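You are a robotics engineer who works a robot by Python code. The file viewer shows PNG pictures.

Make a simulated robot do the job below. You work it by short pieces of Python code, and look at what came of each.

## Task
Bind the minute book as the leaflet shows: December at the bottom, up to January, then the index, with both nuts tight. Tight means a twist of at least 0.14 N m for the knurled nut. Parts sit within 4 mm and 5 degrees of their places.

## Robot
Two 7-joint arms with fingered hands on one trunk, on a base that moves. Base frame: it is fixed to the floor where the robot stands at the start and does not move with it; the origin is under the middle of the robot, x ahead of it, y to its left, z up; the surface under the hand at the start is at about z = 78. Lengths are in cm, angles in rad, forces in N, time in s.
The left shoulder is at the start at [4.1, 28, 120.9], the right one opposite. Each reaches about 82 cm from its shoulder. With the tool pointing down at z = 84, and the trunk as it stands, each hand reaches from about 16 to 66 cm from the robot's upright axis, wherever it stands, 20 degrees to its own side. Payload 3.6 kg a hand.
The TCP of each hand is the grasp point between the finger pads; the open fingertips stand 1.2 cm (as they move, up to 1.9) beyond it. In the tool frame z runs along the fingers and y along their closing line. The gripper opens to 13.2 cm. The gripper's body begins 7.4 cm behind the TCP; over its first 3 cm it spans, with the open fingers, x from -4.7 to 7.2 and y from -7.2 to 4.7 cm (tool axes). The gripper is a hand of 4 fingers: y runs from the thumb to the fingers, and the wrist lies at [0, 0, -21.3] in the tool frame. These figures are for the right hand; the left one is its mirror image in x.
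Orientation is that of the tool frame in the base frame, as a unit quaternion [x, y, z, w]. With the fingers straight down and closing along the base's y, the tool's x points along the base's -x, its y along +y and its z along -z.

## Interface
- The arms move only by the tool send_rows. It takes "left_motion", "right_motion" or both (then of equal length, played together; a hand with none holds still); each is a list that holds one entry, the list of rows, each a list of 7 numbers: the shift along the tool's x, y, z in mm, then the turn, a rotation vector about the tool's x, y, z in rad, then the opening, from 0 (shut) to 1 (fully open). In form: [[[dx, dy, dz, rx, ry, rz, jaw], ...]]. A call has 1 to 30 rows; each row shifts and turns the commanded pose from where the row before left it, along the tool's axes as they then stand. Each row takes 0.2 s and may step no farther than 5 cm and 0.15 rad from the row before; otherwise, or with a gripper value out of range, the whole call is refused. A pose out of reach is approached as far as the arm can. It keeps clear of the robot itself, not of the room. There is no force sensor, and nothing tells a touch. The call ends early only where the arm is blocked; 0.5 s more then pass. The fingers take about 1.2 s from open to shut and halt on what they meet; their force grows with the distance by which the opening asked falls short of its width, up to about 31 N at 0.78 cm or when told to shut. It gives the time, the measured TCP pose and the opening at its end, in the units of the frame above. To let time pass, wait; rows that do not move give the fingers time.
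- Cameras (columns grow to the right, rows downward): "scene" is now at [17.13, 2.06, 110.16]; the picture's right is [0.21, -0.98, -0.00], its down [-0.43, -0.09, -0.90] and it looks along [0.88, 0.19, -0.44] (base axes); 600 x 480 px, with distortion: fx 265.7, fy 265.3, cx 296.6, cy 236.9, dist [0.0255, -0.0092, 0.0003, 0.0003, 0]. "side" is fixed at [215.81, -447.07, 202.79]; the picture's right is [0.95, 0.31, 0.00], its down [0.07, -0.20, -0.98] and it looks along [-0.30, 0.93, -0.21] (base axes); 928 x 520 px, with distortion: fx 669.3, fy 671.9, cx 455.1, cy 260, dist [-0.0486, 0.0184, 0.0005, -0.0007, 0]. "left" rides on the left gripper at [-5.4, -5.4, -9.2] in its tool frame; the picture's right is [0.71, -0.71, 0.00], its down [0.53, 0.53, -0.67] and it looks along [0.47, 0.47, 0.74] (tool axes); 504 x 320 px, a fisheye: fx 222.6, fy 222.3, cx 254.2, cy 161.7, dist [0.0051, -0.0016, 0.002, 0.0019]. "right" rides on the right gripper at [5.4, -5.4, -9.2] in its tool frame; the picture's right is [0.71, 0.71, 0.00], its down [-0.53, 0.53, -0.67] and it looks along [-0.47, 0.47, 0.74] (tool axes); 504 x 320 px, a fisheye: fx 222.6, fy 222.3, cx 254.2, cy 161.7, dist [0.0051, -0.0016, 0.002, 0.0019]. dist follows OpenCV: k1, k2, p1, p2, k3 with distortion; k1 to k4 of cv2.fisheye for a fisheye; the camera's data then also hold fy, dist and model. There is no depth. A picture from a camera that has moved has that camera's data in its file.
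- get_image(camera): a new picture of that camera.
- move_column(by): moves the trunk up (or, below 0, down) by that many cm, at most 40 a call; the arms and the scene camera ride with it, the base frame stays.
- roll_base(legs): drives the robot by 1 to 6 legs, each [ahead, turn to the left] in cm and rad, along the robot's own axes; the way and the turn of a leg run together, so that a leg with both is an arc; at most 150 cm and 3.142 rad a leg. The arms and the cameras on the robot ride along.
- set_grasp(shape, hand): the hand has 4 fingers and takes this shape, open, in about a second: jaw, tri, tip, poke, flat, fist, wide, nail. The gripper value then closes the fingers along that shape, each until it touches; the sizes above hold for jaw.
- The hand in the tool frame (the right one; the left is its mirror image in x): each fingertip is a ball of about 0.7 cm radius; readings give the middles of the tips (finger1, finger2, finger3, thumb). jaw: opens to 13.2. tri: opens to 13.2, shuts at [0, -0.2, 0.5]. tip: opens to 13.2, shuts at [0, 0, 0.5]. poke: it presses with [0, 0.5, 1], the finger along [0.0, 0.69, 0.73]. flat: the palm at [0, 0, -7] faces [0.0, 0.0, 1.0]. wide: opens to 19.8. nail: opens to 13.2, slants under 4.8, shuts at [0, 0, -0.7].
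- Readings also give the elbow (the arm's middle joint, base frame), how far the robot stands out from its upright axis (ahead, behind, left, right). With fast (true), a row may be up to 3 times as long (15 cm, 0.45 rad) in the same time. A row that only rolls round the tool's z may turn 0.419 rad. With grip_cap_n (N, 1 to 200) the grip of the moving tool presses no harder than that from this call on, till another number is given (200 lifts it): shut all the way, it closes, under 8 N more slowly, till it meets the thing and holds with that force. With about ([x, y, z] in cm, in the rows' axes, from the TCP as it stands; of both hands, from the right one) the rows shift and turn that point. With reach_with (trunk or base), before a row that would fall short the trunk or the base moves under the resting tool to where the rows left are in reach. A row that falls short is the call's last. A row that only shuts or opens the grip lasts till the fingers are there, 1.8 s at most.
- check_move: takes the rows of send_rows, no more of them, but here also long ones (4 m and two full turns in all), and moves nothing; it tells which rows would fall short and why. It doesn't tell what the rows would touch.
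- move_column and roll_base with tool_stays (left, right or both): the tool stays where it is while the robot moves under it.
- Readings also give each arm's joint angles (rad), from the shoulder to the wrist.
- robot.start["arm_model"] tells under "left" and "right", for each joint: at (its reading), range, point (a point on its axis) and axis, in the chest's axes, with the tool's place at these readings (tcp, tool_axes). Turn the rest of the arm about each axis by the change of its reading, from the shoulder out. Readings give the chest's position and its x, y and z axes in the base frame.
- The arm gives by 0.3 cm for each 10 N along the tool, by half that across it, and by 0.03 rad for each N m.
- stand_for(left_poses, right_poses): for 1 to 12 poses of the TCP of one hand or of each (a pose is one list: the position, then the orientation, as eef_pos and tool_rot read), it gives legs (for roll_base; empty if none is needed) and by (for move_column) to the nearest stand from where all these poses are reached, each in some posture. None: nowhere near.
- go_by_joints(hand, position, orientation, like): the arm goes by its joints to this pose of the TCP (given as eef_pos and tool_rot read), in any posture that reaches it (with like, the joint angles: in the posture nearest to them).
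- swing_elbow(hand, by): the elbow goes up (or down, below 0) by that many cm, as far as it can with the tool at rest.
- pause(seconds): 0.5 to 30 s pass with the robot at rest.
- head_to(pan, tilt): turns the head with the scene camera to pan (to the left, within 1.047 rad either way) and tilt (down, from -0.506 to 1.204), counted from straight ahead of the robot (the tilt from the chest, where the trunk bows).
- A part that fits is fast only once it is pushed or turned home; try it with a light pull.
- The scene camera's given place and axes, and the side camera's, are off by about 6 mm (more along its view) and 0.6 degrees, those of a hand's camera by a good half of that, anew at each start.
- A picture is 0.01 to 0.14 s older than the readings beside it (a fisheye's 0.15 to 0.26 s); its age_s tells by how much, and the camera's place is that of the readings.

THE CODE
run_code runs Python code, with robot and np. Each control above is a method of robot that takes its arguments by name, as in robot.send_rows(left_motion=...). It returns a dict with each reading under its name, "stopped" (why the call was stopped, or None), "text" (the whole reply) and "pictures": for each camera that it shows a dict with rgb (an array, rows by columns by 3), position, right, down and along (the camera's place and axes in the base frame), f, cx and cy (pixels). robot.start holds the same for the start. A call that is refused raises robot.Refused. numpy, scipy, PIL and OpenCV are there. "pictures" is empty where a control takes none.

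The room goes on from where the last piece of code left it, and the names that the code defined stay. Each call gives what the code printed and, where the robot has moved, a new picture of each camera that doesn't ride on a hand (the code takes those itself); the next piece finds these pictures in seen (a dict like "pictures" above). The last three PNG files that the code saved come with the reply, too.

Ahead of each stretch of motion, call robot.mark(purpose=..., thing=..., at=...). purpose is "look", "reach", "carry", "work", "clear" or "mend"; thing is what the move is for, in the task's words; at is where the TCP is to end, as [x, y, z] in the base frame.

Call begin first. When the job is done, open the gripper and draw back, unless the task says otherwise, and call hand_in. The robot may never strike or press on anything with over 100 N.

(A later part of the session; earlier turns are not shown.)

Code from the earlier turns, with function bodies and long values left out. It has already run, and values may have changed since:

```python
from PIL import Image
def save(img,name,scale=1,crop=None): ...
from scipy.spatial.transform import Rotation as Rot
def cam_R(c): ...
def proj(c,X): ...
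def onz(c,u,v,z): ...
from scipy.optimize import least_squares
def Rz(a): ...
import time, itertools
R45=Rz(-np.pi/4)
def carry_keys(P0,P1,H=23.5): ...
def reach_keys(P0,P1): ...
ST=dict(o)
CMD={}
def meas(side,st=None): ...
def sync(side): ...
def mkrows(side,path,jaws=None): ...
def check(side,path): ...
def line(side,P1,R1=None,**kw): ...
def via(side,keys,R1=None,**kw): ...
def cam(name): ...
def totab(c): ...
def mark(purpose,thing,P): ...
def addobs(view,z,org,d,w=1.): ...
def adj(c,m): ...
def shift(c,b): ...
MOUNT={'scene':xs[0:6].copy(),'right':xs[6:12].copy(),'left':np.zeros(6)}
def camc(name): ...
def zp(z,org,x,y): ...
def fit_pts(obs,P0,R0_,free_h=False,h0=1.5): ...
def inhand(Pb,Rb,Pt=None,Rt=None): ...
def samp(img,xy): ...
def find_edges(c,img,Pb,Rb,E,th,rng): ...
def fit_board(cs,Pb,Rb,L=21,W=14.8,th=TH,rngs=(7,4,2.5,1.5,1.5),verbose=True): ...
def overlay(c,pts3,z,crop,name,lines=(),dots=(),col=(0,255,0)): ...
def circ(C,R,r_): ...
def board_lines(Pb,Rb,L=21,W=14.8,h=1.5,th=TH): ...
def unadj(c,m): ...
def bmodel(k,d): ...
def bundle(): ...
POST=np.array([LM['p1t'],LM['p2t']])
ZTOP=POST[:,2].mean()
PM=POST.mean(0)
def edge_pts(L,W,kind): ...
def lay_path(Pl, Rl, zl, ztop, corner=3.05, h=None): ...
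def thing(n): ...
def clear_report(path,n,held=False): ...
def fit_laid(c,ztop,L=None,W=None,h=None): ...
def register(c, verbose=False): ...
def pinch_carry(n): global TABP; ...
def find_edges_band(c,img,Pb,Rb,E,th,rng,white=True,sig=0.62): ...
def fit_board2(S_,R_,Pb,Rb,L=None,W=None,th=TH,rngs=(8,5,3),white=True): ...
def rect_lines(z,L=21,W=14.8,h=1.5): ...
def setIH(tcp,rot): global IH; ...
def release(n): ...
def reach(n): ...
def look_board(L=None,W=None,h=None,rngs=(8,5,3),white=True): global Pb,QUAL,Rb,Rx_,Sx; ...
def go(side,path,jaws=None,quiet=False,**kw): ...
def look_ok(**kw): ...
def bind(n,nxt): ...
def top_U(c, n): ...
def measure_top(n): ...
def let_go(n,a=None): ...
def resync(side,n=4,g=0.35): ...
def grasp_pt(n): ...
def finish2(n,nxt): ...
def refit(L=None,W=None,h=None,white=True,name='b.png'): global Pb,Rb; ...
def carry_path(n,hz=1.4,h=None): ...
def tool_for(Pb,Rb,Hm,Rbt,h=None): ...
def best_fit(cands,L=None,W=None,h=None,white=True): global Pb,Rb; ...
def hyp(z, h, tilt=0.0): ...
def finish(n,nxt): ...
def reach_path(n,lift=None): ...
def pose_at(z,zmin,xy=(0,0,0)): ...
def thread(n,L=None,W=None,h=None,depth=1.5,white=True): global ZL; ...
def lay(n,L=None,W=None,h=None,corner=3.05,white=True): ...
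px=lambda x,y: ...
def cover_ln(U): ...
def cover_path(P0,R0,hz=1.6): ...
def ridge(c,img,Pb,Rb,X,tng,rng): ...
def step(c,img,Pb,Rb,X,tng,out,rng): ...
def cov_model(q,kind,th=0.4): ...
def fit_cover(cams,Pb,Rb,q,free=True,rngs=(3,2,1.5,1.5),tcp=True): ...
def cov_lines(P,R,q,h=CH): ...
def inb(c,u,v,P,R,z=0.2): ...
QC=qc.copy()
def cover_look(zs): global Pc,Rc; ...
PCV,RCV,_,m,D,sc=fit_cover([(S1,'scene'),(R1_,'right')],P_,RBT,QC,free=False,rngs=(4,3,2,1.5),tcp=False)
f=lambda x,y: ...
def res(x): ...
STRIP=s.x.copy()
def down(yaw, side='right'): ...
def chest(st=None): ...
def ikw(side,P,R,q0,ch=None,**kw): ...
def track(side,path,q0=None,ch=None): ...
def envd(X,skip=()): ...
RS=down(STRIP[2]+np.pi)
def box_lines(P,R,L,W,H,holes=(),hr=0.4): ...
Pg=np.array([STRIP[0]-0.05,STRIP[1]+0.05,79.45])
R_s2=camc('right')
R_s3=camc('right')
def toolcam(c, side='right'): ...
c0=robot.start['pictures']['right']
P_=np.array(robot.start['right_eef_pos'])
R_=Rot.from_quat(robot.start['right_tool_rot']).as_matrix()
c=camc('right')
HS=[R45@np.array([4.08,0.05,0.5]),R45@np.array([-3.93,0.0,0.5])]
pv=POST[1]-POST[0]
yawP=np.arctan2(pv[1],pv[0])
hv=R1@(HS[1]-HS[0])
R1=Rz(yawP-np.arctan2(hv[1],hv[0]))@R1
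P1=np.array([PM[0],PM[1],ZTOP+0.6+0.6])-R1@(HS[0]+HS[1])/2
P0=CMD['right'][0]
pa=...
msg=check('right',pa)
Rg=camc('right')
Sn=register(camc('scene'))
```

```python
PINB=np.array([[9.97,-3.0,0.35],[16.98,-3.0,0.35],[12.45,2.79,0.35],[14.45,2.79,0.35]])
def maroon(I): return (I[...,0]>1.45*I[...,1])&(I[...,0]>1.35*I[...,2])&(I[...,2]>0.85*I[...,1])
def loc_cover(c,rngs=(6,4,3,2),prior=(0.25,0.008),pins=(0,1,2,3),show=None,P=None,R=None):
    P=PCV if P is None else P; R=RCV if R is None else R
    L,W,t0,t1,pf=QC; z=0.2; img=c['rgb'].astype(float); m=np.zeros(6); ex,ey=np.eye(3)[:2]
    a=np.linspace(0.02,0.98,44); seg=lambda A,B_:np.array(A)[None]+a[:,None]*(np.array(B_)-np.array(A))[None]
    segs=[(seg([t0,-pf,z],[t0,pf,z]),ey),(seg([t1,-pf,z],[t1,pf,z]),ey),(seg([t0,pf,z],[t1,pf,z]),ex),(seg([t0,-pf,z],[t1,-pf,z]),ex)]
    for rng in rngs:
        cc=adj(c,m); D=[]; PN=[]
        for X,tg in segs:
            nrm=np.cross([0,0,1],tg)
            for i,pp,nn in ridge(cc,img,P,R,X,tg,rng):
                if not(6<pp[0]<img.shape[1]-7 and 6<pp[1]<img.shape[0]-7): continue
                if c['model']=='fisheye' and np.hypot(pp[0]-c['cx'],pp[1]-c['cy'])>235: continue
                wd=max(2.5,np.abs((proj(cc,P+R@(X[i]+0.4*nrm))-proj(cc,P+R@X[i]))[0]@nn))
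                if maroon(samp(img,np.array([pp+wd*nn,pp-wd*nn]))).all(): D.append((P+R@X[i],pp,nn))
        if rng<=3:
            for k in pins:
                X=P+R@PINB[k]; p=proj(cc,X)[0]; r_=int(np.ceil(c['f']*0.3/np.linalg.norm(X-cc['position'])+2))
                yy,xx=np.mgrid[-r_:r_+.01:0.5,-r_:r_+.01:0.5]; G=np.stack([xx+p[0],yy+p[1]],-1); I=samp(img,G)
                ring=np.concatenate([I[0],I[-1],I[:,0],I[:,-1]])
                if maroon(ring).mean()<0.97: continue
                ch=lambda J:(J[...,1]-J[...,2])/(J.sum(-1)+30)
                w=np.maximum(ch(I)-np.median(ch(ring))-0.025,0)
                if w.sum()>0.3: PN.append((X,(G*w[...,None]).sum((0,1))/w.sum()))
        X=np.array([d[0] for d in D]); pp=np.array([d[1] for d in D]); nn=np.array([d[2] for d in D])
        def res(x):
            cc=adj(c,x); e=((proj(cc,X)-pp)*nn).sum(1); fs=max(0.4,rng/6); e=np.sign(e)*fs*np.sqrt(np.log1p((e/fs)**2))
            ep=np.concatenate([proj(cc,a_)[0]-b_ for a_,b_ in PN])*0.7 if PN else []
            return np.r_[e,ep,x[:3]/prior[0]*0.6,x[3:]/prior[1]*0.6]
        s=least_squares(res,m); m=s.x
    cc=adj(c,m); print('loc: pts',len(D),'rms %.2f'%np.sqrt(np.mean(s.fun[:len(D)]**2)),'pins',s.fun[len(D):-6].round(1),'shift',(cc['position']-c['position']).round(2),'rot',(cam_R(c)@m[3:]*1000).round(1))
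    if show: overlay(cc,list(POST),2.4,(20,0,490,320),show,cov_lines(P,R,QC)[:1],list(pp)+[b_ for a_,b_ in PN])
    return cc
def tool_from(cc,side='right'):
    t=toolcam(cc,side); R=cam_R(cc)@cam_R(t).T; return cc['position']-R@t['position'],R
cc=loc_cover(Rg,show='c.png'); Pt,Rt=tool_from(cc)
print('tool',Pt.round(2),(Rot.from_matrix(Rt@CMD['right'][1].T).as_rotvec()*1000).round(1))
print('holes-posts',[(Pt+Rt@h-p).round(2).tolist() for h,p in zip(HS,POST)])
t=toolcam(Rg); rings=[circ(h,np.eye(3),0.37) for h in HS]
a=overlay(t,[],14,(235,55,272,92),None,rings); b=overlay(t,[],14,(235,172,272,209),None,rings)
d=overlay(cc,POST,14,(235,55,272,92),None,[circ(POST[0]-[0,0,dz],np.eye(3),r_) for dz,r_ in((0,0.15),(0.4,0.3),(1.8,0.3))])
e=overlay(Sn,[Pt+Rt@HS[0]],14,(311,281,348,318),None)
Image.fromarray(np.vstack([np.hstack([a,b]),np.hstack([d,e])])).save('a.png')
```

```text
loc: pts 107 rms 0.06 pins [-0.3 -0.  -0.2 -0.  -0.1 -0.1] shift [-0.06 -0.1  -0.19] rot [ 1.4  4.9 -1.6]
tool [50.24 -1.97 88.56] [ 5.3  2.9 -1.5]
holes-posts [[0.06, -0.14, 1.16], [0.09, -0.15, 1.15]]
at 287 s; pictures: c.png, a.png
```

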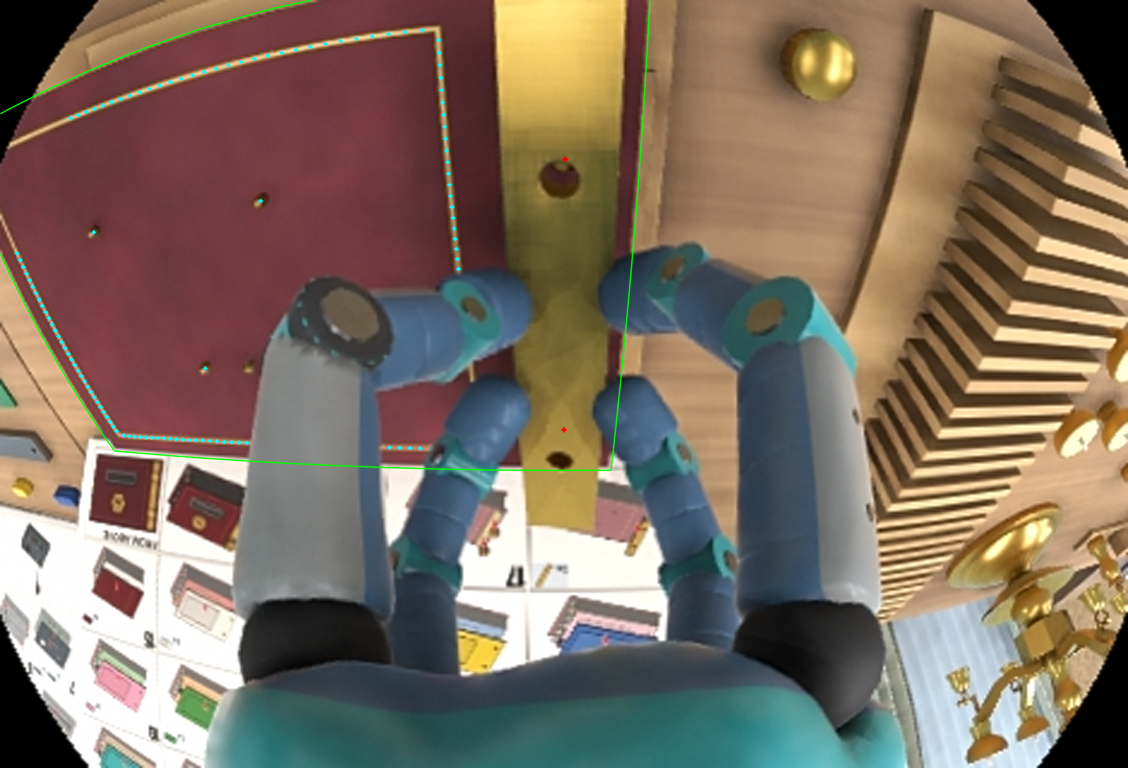

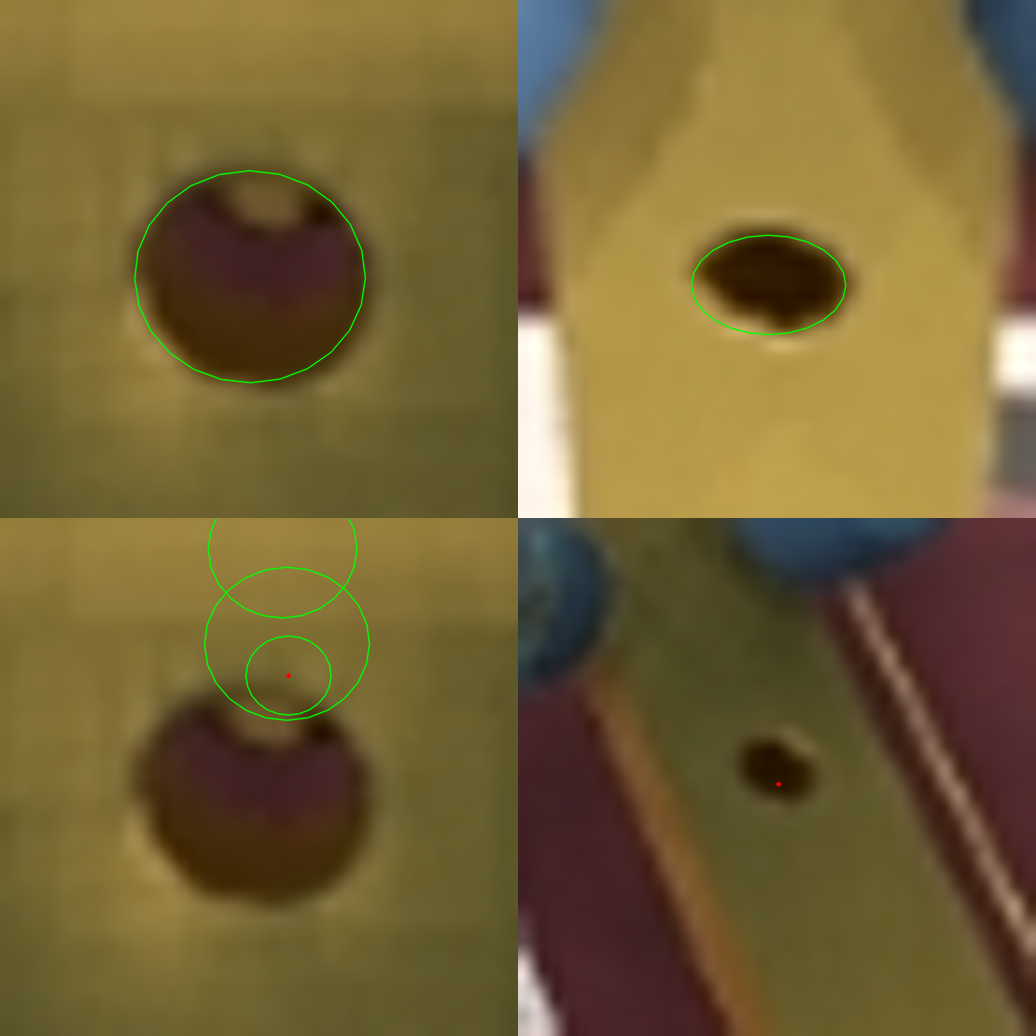

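```python
P0,R0=CMD['right']; d=np.array([-0.02,0.09,0])
go('right',[(P0+d+[0,0,-z],R0) for z in (0.3,0.7,1.2,1.7,2.1)])
time.sleep(0.3); Rg=camc('right'); Sn=register(camc('scene'))
cc=loc_cover(Rg); Pt,Rt=tool_from(cc); print('tool',Pt.round(2),'holes-posts',[(Pt+Rt@h-p).round(2).tolist() for h,p in zip(HS,POST)])
a=overlay(toolcam(Rg),[],4.5,(190,10,320,240),None,rings); b=overlay(Sn,[],9,(290,235,370,350),None)
Image.fromarray(np.hstack([a,b])).save('c.png')
```

```text
t 288.3 rows 5 TCP [50.28 -1.76 86.98] err [ 0.14 -0.03  0.48] [ 2. -5. -3.] w 3.2 q [ 0.36  0.8  -0.74  2.14  0.82 -1.73  0.7 ] elbow [ 45. -30. 106.] stopped None
loc: pts 96 rms 0.05 pins [-0.3 -0.1 -0.2 -0.1 -0.  -0.2 -0.  -0.2] shift [-0.05 -0.18 -0.03] rot [1.6 3.4 1.3]
tool [50.19 -1.93 87.14] holes-posts [[0.01, -0.09, -0.3], [0.04, -0.11, -0.24]]
at 288 s; pictures: scene, side, c.png
```

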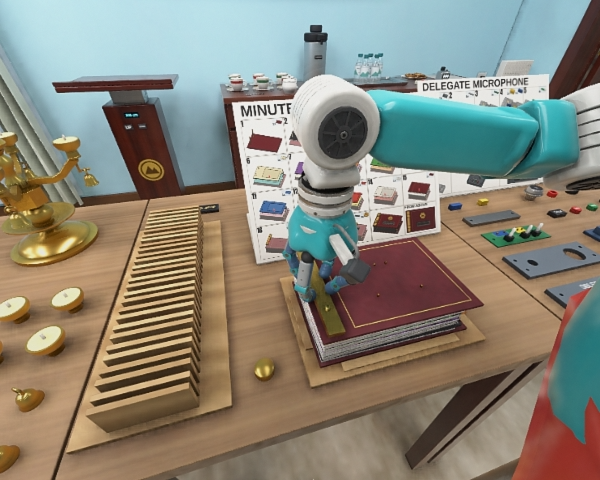

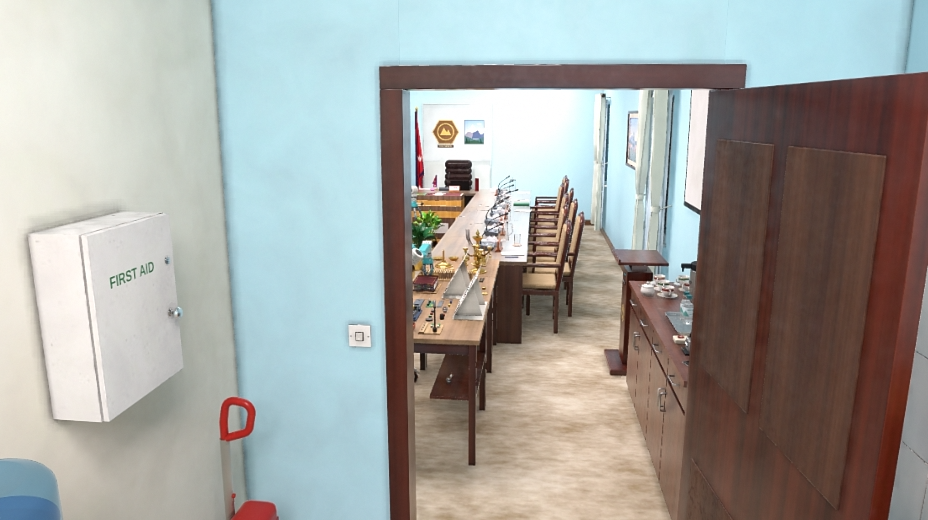

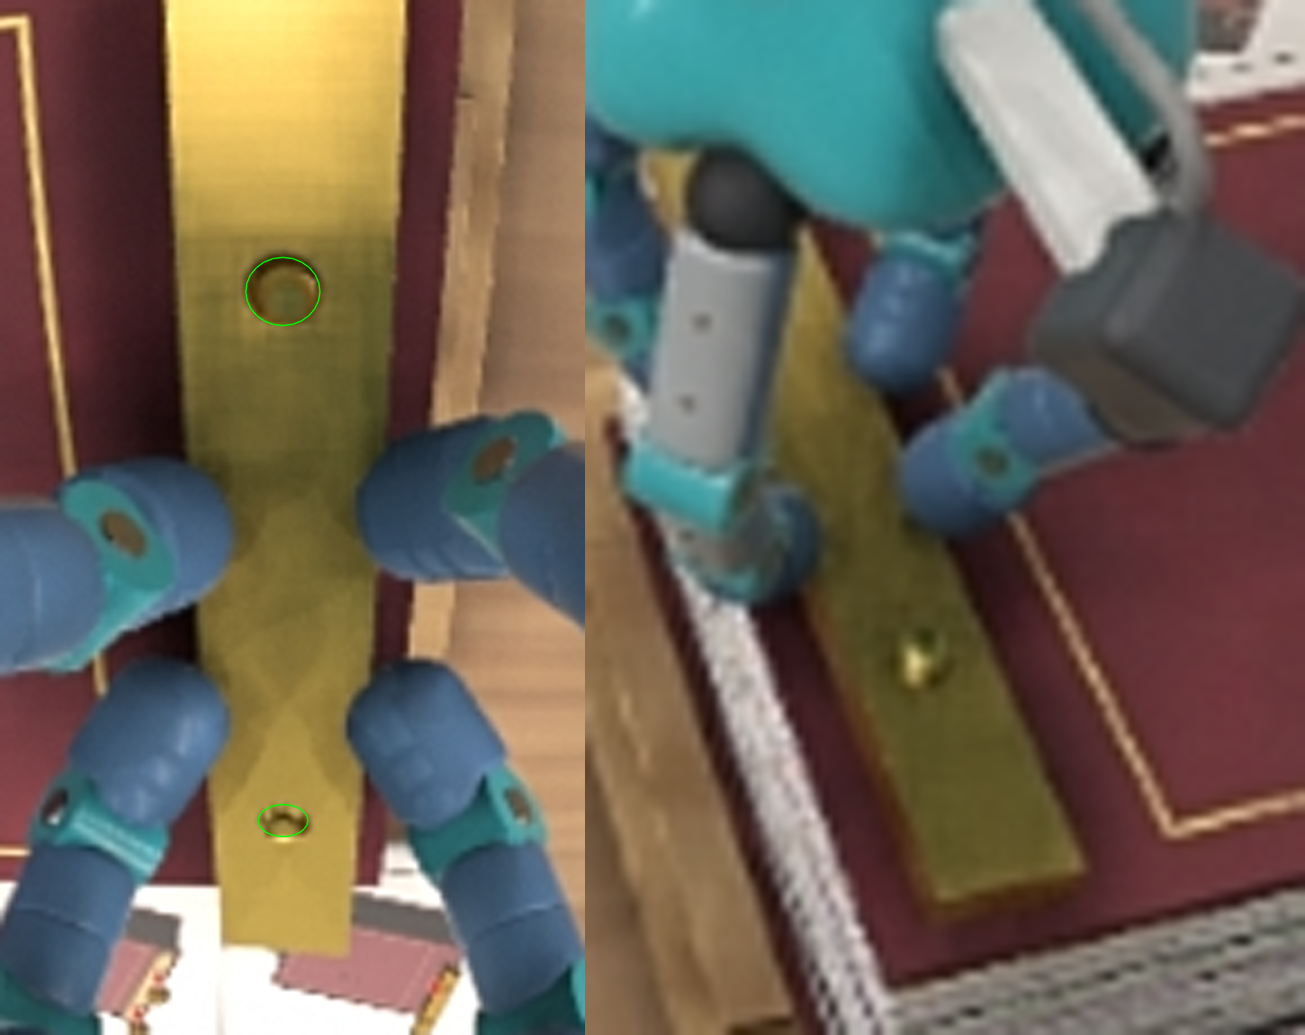

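```python
P0,R0=CMD['right']; d=np.array([-0.03,0.11,0])
mark('mend','brass strip',P0+d)
go('right',[(P0+0.5*d+[0,0,0.55],R0),(P0+1.2*d+[0,0,0.55],R0),(P0+d+[0,0,0.25],R0),(P0+d,R0)])
def strip_look():
    global Pt,Rt,Rg
    time.sleep(0.3); Rg=camc('right'); Sn=register(camc('scene'))
    cc=loc_cover(Rg); Pt,Rt=tool_from(cc); print('tool',Pt.round(2),'holes-posts',[(Pt+Rt@h-p).round(2).tolist() for h,p in zip(HS,POST)])
    a=overlay(toolcam(Rg),[],4.5,(190,10,320,240),None,rings); b=overlay(Sn,[],9,(290,235,370,350),None)
    Image.fromarray(np.hstack([a,b])).save('c.png')
strip_look()
```

```text
t 289.3 rows 4 TCP [50.29 -1.75 86.98] err [ 0.17 -0.12  0.48] [  2. -10.  -3.] w 3.2 q [ 0.36  0.8  -0.75  2.14  0.82 -1.73  0.7 ] elbow [ 45. -30. 106.] stopped None
loc: pts 94 rms 0.04 pins [-0.3  0.  -0.1 -0.1 -0.1  0.1 -0.  -0.1] shift [ 0.04 -0.2  -0.13] rot [ 4.2  4.1 -0.9]
tool [50.21 -1.91 86.97] holes-posts [[0.03, -0.07, -0.47], [0.06, -0.1, -0.4]]
at 289 s; pictures: scene, side, c.png
```

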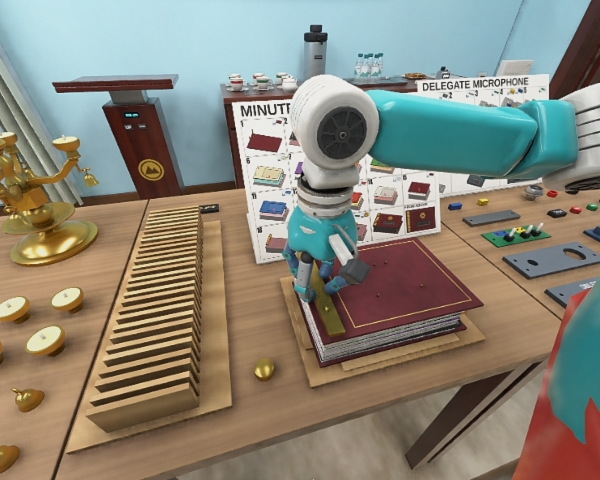

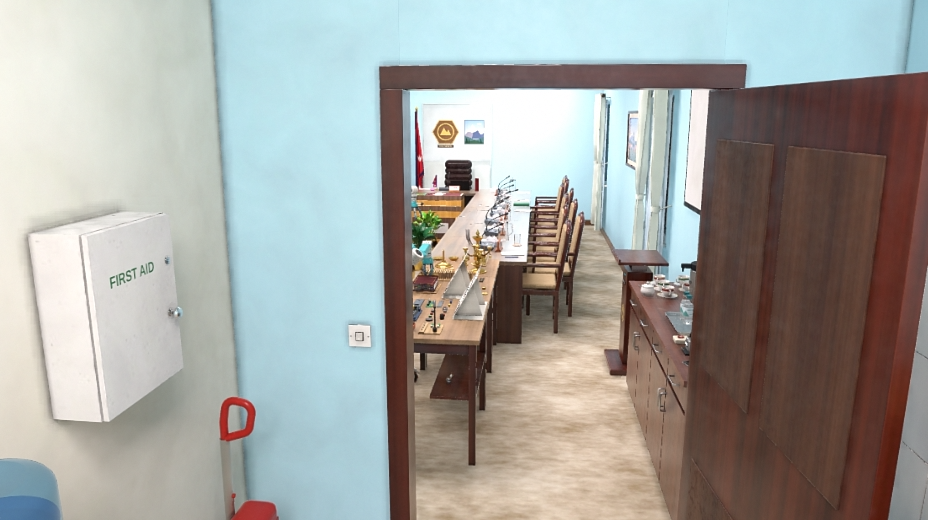

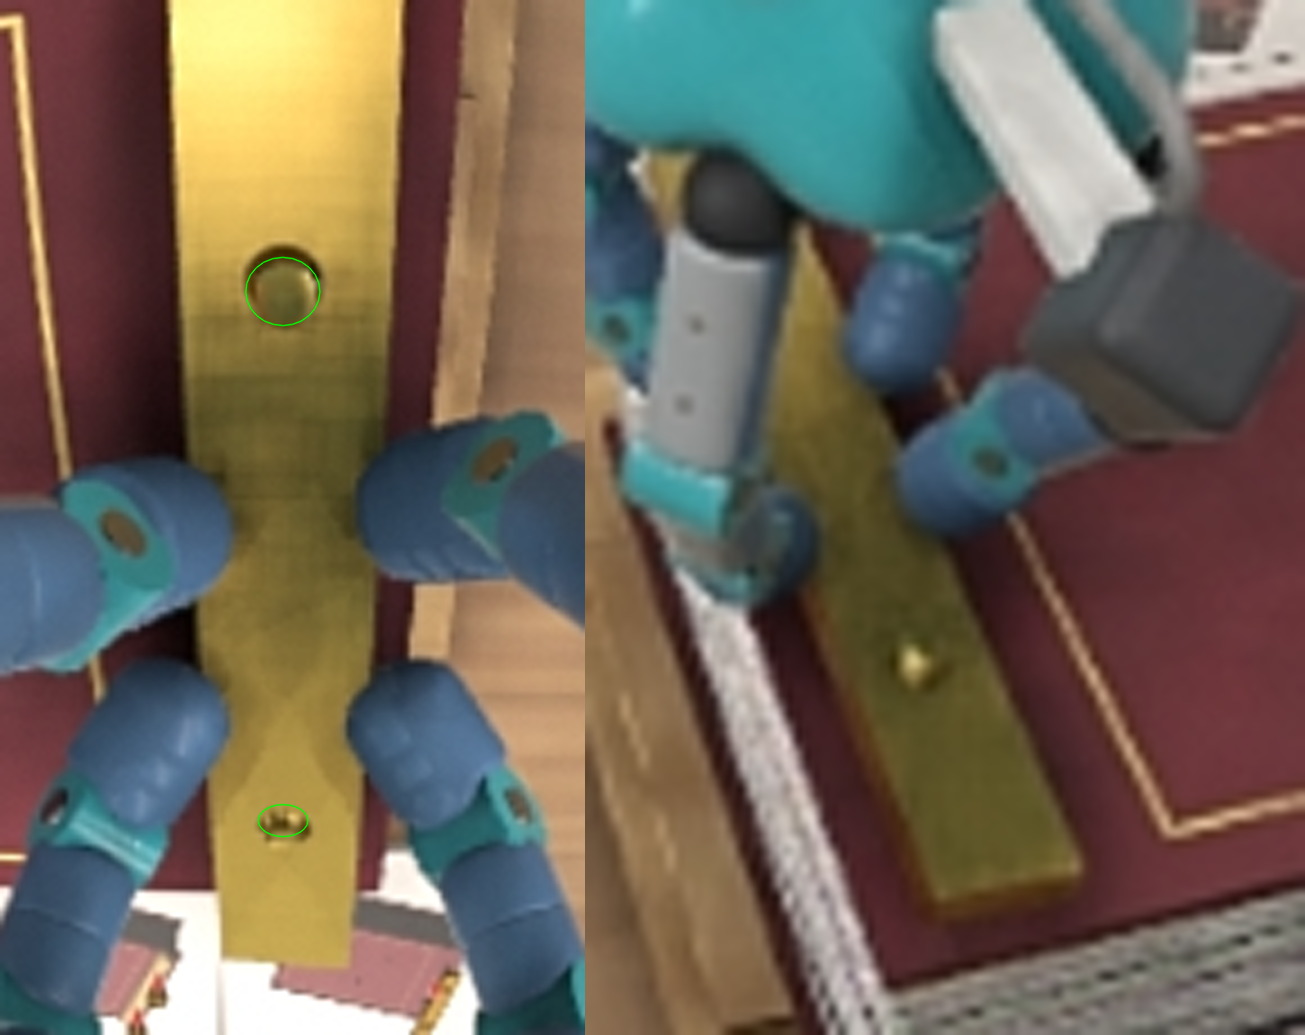

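```python
ims=[camc('right') for i in range(4)]; av=dict(ims[0]); av['rgb']=np.mean([c['rgb'].astype(float) for c in ims],0).astype(np.uint8)
cc=loc_cover(av)
a=overlay(cc,[POST[0]],20,(238,58,268,88),None); b=overlay(cc,[POST[1]],20,(238,178,268,208),None)
Image.fromarray(np.hstack([a,b])).save('c.png')
print(np.abs(ims[0]['rgb'].astype(int)-ims[1]['rgb']).mean())
```

```text
loc: pts 94 rms 0.04 pins [-0.3 -0.  -0.1 -0.1 -0.1  0.1 -0.1 -0.1] shift [ 0.05 -0.2  -0.13] rot [ 4.3  4.1 -0.9]
2.6449074074074073
at 289 s; pictures: c.png
```

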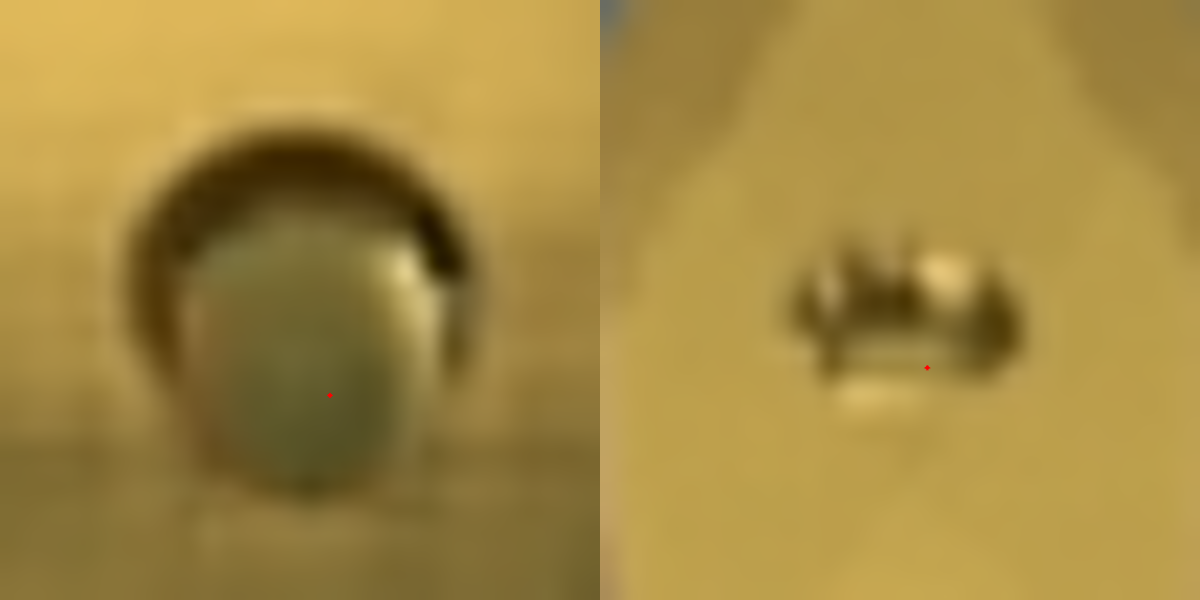

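```python
P0,R0=CMD['right']
go('right',[(P0+[0,0,0.4],R0),(P0+[0,0,0.72],R0)])
def avcam(name,n=3):
    ims=[camc(name) for i in range(n)]; av=dict(ims[-1]); av['rgb']=np.mean([c['rgb'].astype(float) for c in ims],0).round().astype(np.uint8); return av
time.sleep(0.3); av=avcam('right'); cc=loc_cover(av); Pt,Rt=tool_from(cc); print('tool',Pt.round(2),(Rot.from_matrix(Rt@CMD['right'][1].T).as_rotvec()*1000).round(1))
a=overlay(cc,[POST[0]],20,(238,58,268,88),None); b=overlay(cc,[POST[1]],20,(238,178,268,208),None)
Sn=register(avcam('scene')); d=overlay(Sn,[POST[0]],20,(312,292,342,322),None); e=overlay(av,[],20,(238,200,268,230),None)
Image.fromarray(np.vstack([np.hstack([a,b]),np.hstack([d,e])])).save('c.png')
```

```text
t 290.1 rows 2 TCP [50.22 -1.84 87.21] err [ 0.11 -0.22 -0.01] [ 3.  1. -3.] w 3.19 q [ 0.36  0.8  -0.74  2.15  0.84 -1.74  0.7 ] elbow [ 46. -30. 106.] stopped None
loc: pts 96 rms 0.04 pins [-0.3 -0.1 -0.1 -0.2  0.  -0.4 -0.1 -0.2] shift [-0.08 -0.23 -0.16] rot [ 3.4 -1.2  0.7]
tool [50.19 -1.9  87.16] [ 4.7 -1.6 -2.8]
at 290 s; pictures: scene, side, c.png
```

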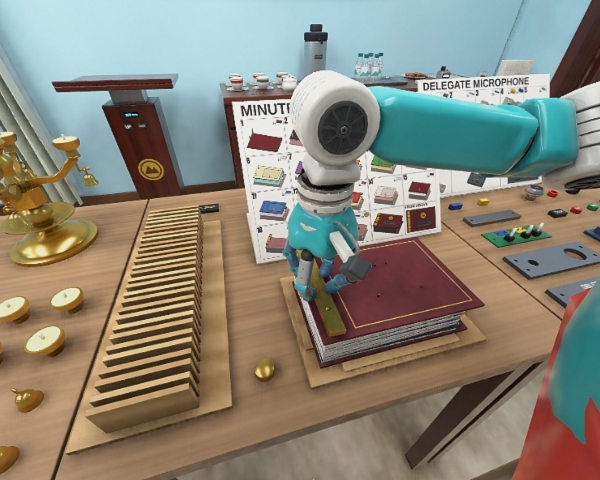

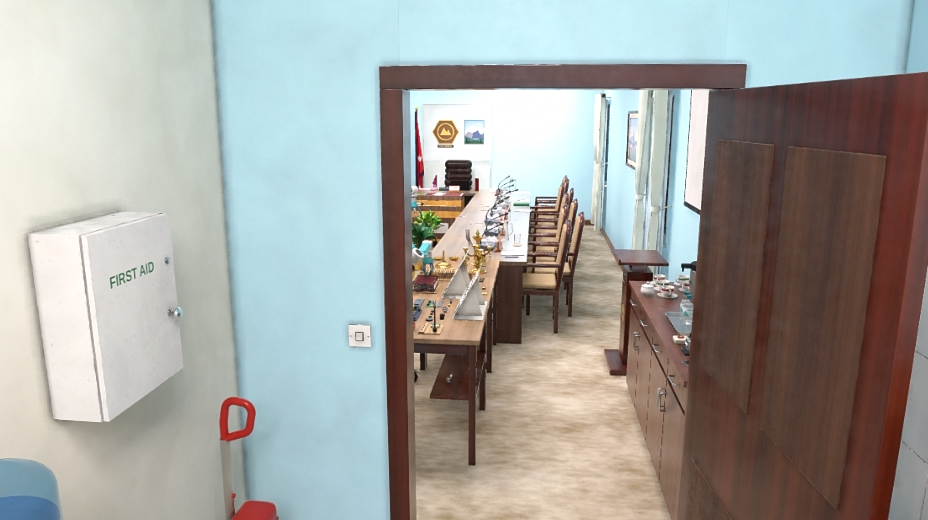

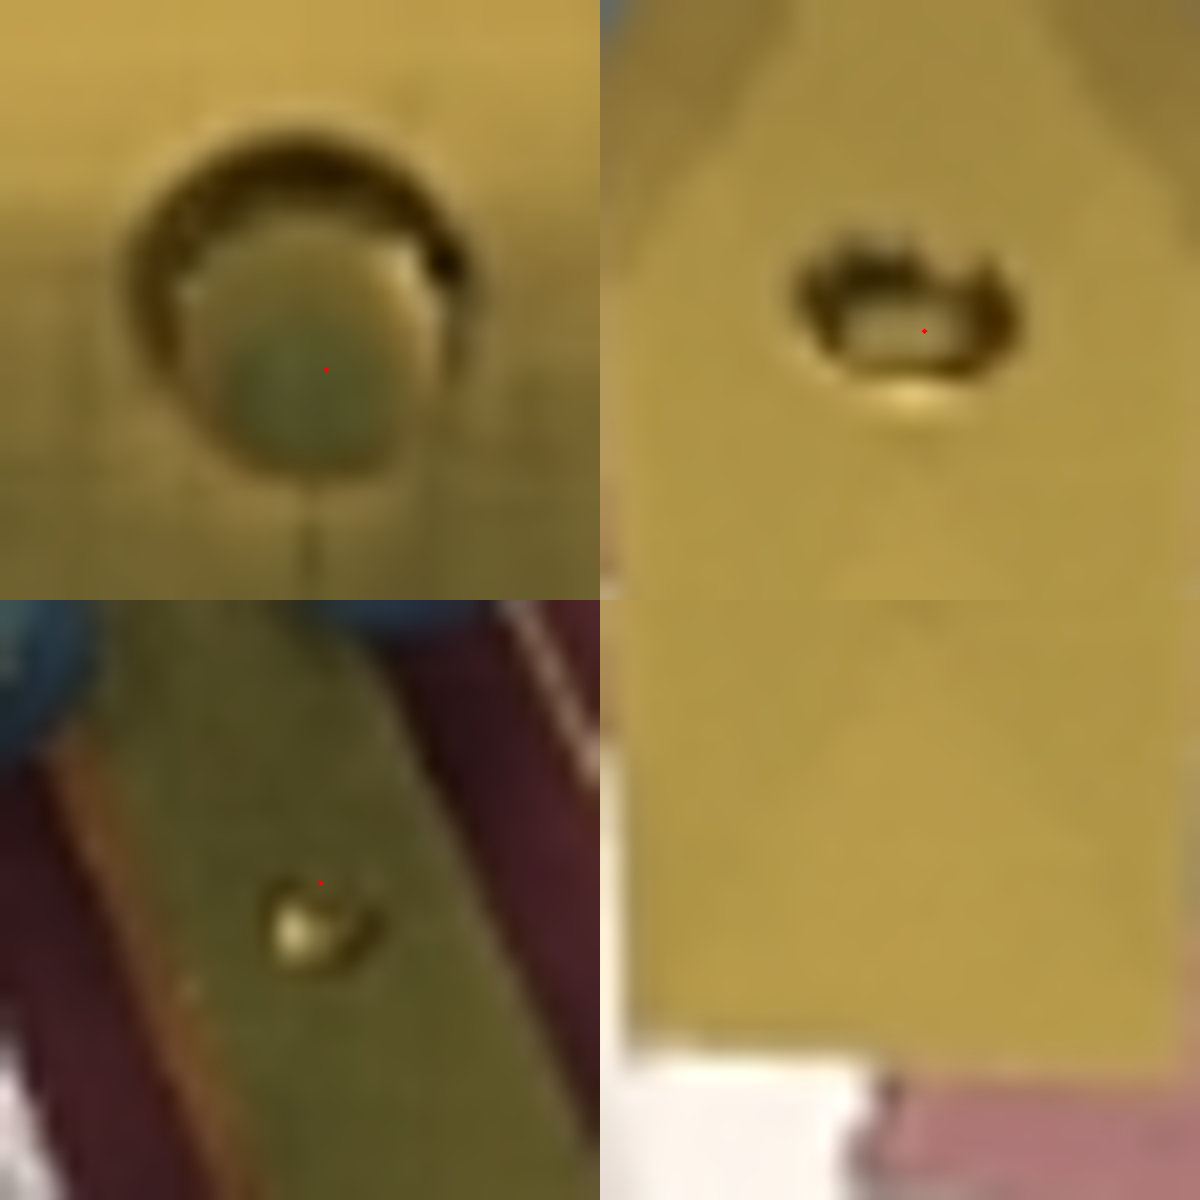

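```python
g1=lambda x,y:zp(20,(238,58),x,y); g2=lambda x,y:zp(20,(238,178),x-600,y)
for z in(86.6,86.7,86.8,86.9):
    a,b=onz(cc,*g1(310,398),z),onz(cc,*g2(900,328),z); print('tips',z,a.round(3),b.round(3),np.linalg.norm(a-b).round(3))
for z in(86.4,86.5,86.6,86.7,86.8):
    a,b=onz(cc,*g1(303,292),z),onz(cc,*g2(906,312),z); print('holes',z,a.round(3),b.round(3))
# strip edges -> its pose
img=av['rgb'].astype(float)
def strip_fit(cc,img,P,R,Ws=2.22):
    for rng in(4,2.5,2):
        D=[]
        for sgn in(1,-1):
            for t in list(np.linspace(-6.8,-3.0,10))+list(np.linspace(4.2,7.2,8)):
                X=P+R@[t,sgn*Ws/2,0]; p=proj(cc,X)[0]; s=np.arange(-rng-.5,rng+.51,.125); I=samp(img,np.c_[p[0]+s,np.full(len(s),p[1])]); g=np.linalg.norm(I[8:]-I[:-8],axis=1); j=np.argmax(g)
                if g[j]>30 and 0<j<len(g)-1 and 2<p[1]:
                    lo,hi=max(0,j-5),min(len(g),j+6); w=np.maximum(g[lo:hi]-0.6*g[j],0); D.append((np.array([t,sgn*Ws/2,0]),p[0]+w@s[4:-4][lo:hi]/w.sum()))
        X=np.array([d[0] for d in D]); xs=np.array([d[1] for d in D])
        def res(x):
            R_=R@Rot.from_rotvec(x[3:6]).as_matrix(); P_=P+x[:3]
            return np.r_[proj(cc,P_+(X*[1,1+x[6],1])@R_.T)[:,0]-xs,2*(proj(cc,P_+R_@[-4,0,0])[0]-g1(303,292)),2*(proj(cc,P_+R_@[4,0,0])[0]-g2(906,312)),x[3]*30,x[6]*10]
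        s=least_squares(res,np.zeros(7),loss='soft_l1',f_scale=0.3); P=P+s.x[:3]; R=R@Rot.from_rotvec(s.x[3:6]).as_matrix(); Ws*=1+s.x[6]
    print(len(D),np.std(s.fun[:len(D)]).round(2),Ws); return P,R
Ps,Rs=strip_fit(cc,img,np.array([50.1,-1.87,86.6]),np.eye(3)); print([(Ps+Rs@[t,0,0]).round(3) for t in(-4,4)])
```

```text
tips 86.6 [46.28 -1.81 86.6 ] [54.41 -1.91 86.6 ] 8.133
tips 86.7 [46.25 -1.81 86.7 ] [54.3 -1.9 86.7] 8.049
tips 86.8 [46.21 -1.81 86.8 ] [54.17 -1.9  86.8 ] 7.966
tips 86.9 [46.17 -1.81 86.9 ] [54.05 -1.9  86.9 ] 7.882
holes 86.4 [46.09 -1.82 86.4 ] [54.57 -1.89 86.4 ]
holes 86.5 [46.06 -1.82 86.5 ] [54.45 -1.88 86.5 ]
holes 86.6 [46.02 -1.82 86.6 ] [54.33 -1.88 86.6 ]
holes 86.7 [45.99 -1.82 86.7 ] [54.21 -1.88 86.7 ]
holes 86.8 [45.95 -1.82 86.8 ] [54.09 -1.88 86.8 ]
33 0.27 2.1452744577601988
[array([46.04, -1.81, 86.55]), array([54.03, -1.88, 86.85])]
at 290 s; pictures: none, as the robot has not moved
```

```python
P0,R0=CMD['right']; d=np.array([0.13,-0.11,0])
go('right',[(P0+d,R0),(P0+d+[0,0,-0.25],R0),(P0+d+[0,0,-0.55],R0),(P0+d+[0,0,-0.85],R0)])
strip_look()
```

```text
t 291.2 rows 4 TCP [50.22 -1.69 87.02] err [-0.03  0.04  0.65] [ 2. -5. -3.] w 3.2 q [ 0.36  0.8  -0.74  2.14  0.82 -1.73  0.7 ] elbow [ 45. -30. 106.] stopped None
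loc: pts 94 rms 0.07 pins [-0.3 -0.  -0.1 -0.   0.1 -0.1  0.  -0.2] shift [ 0.   -0.2  -0.09] rot [ 3.   4.9 -0.7]
tool [50.29 -1.92 86.97] holes-posts [[0.12, -0.08, -0.47], [0.15, -0.11, -0.4]]
at 291 s; pictures: scene, side, c.png
```

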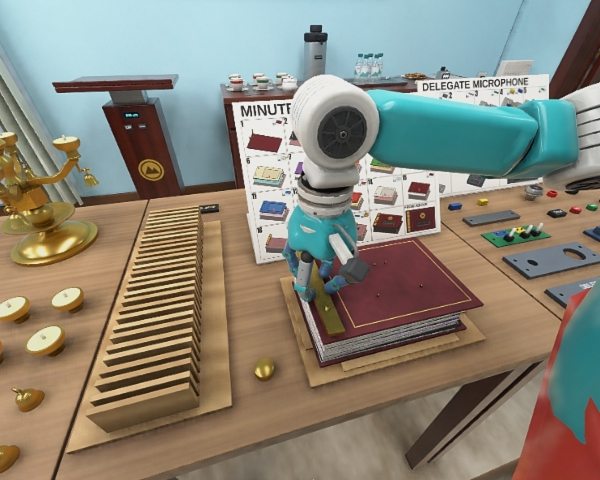

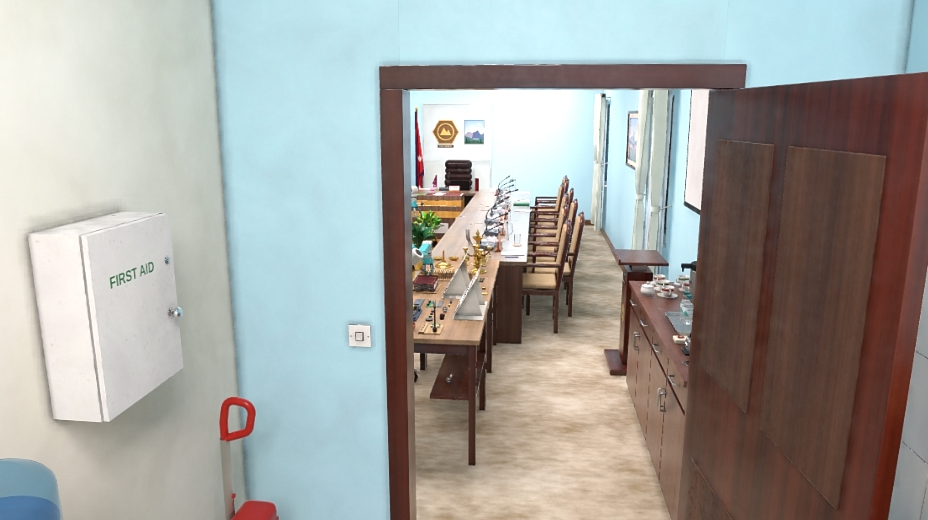

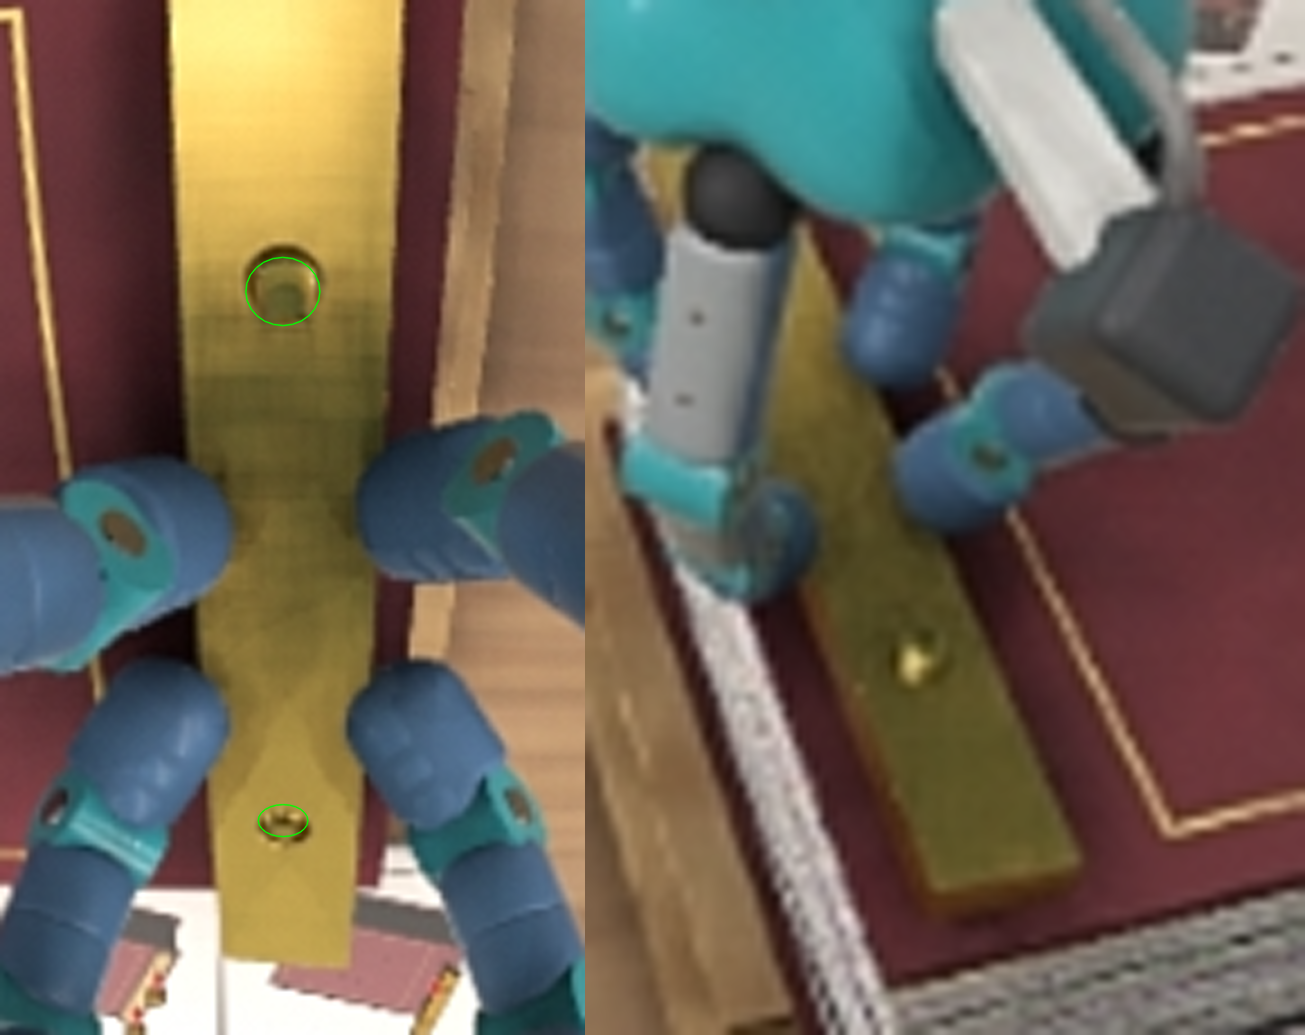

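```python
P0,R0=CMD['right']; piv=np.array([P0[0]-4,P0[1],P0[2]])
def sk(a,dz,d=(0,0,0)): return (piv+Rz(a)@(P0-piv)+[0,0,dz]+np.array(d),Rz(a)@R0)
go('right',[sk(0,0.5),sk(-0.008,0.48),sk(-0.016,0.45),sk(-0.024,0.42),sk(-0.014,0.25)])
strip_look(); print((Rot.from_matrix(Rt@R0.T).as_rotvec()*1000).round(1))
```

```text
t 292.6 rows 5 TCP [50.22 -1.92 86.88] err [-0.02 -0.13  0.26] [ 2.  4. -2.] w 3.2 q [ 0.35  0.8  -0.74  2.13  0.83 -1.73  0.7 ] elbow [ 45. -30. 106.] stopped None
loc: pts 94 rms 0.06 pins [-0.3 -0.  -0.1 -0.1 -0.1 -0.1  0.  -0.2] shift [-0.03 -0.27 -0.13] rot [ 2.9 -0.6 -0.1]
tool [50.31 -1.96 86.8 ] holes-posts [[0.13, -0.07, -0.6], [0.16, -0.19, -0.61]]
[  5.    3.4 -15.3]
at 293 s; pictures: scene, side, c.png
```

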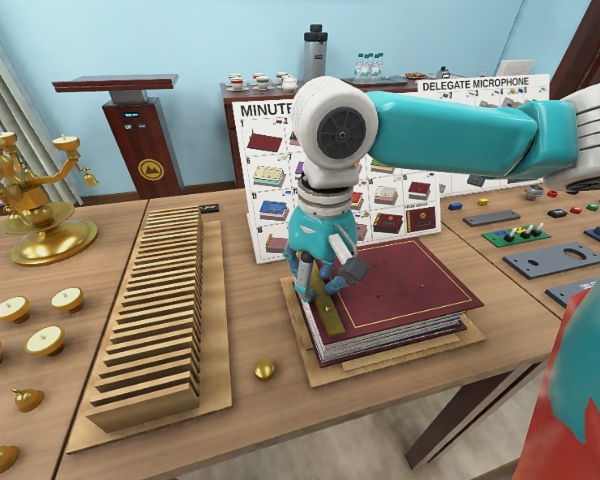

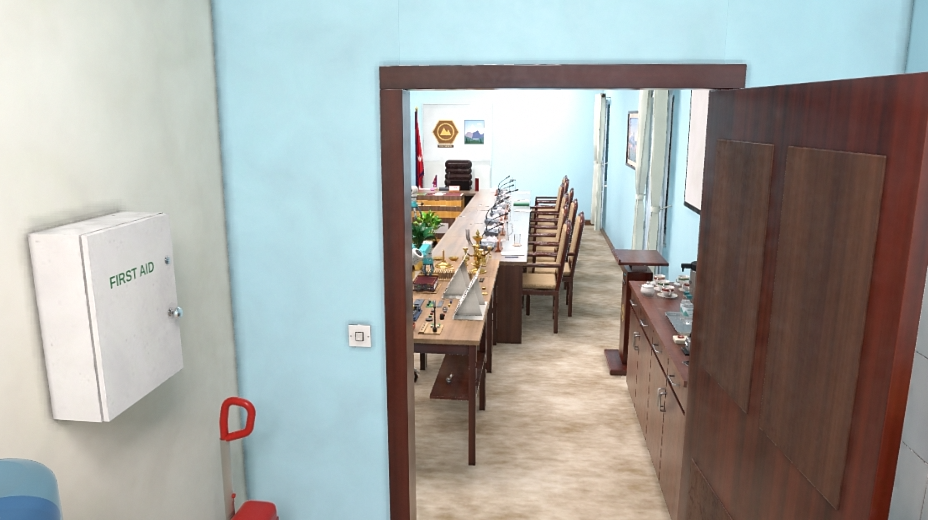

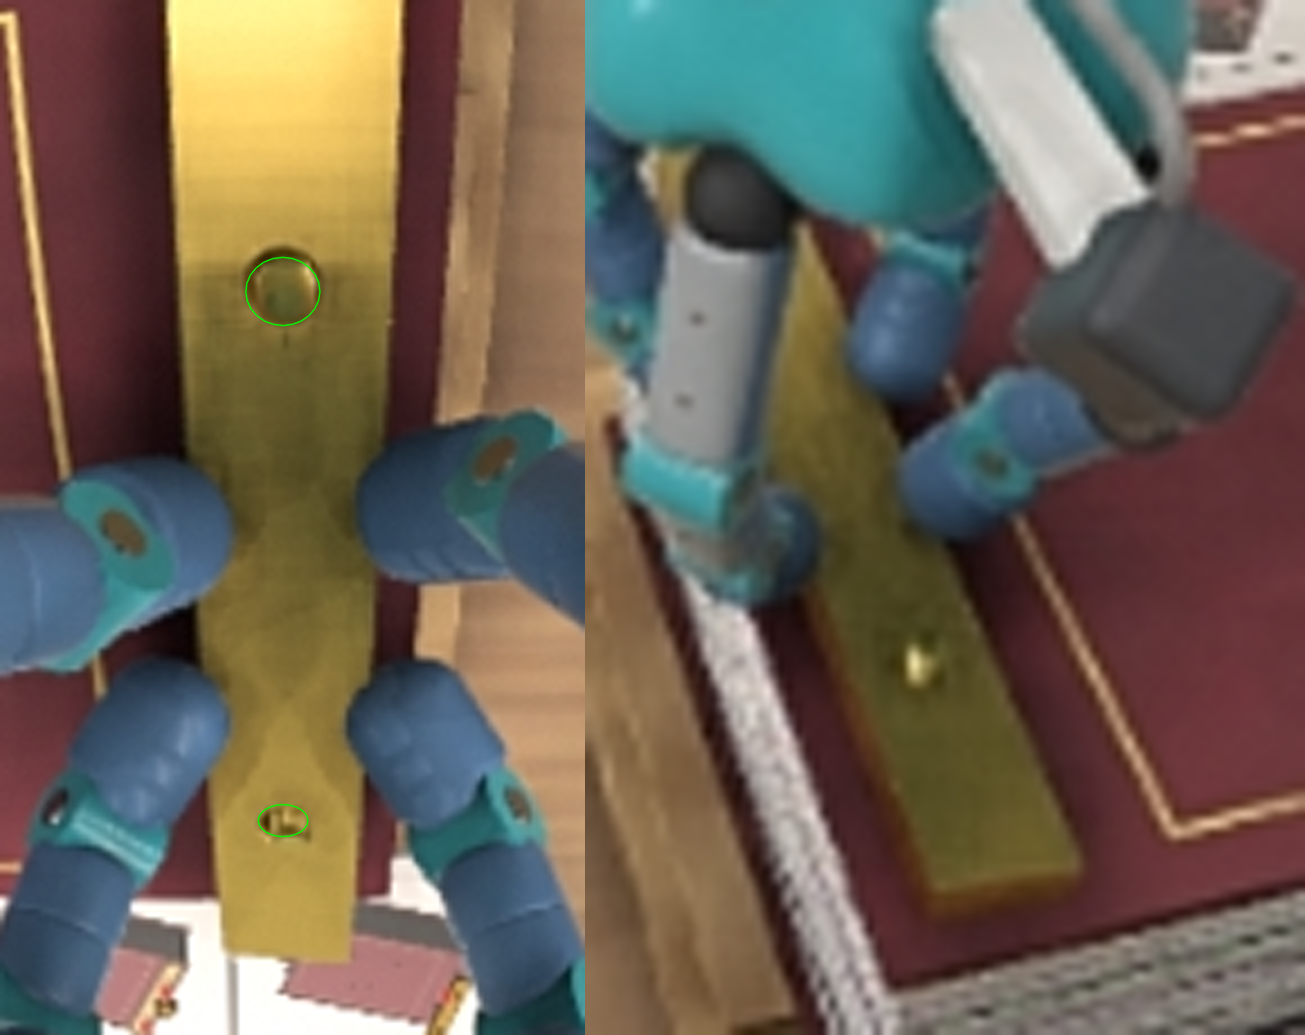

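```python
go('right',[sk(-0.007,0.3,(0,-0.03,0)),sk(-0.006,0.27,(-0.07,-0.1,0)),sk(-0.006,0.23,(0,-0.17,0)),sk(-0.006,0.19,(0.07,-0.1,0)),sk(-0.006,0.1,(0,-0.07,0))])
strip_look(); print((Rot.from_matrix(Rt@R0.T).as_rotvec()*1000).round(1))
```

```text
t 293.8 rows 5 TCP [50.28 -1.9  86.84] err [ 0.03 -0.07  0.37] [ 2.  4. -2.] w 3.2 q [ 0.35  0.8  -0.74  2.13  0.83 -1.72  0.69] elbow [ 45. -30. 106.] stopped None
loc: pts 94 rms 0.05 pins [-0.3 -0.1 -0.2 -0.1  0.  -0.2 -0.1 -0.2] shift [ 0.03 -0.08 -0.16] rot [1.8 1.8 0.9]
tool [50.3  -1.98 86.76] holes-posts [[0.12, -0.13, -0.64], [0.15, -0.18, -0.65]]
[ 3.1  3.6 -6.3]
at 294 s; pictures: scene, side, c.png
```

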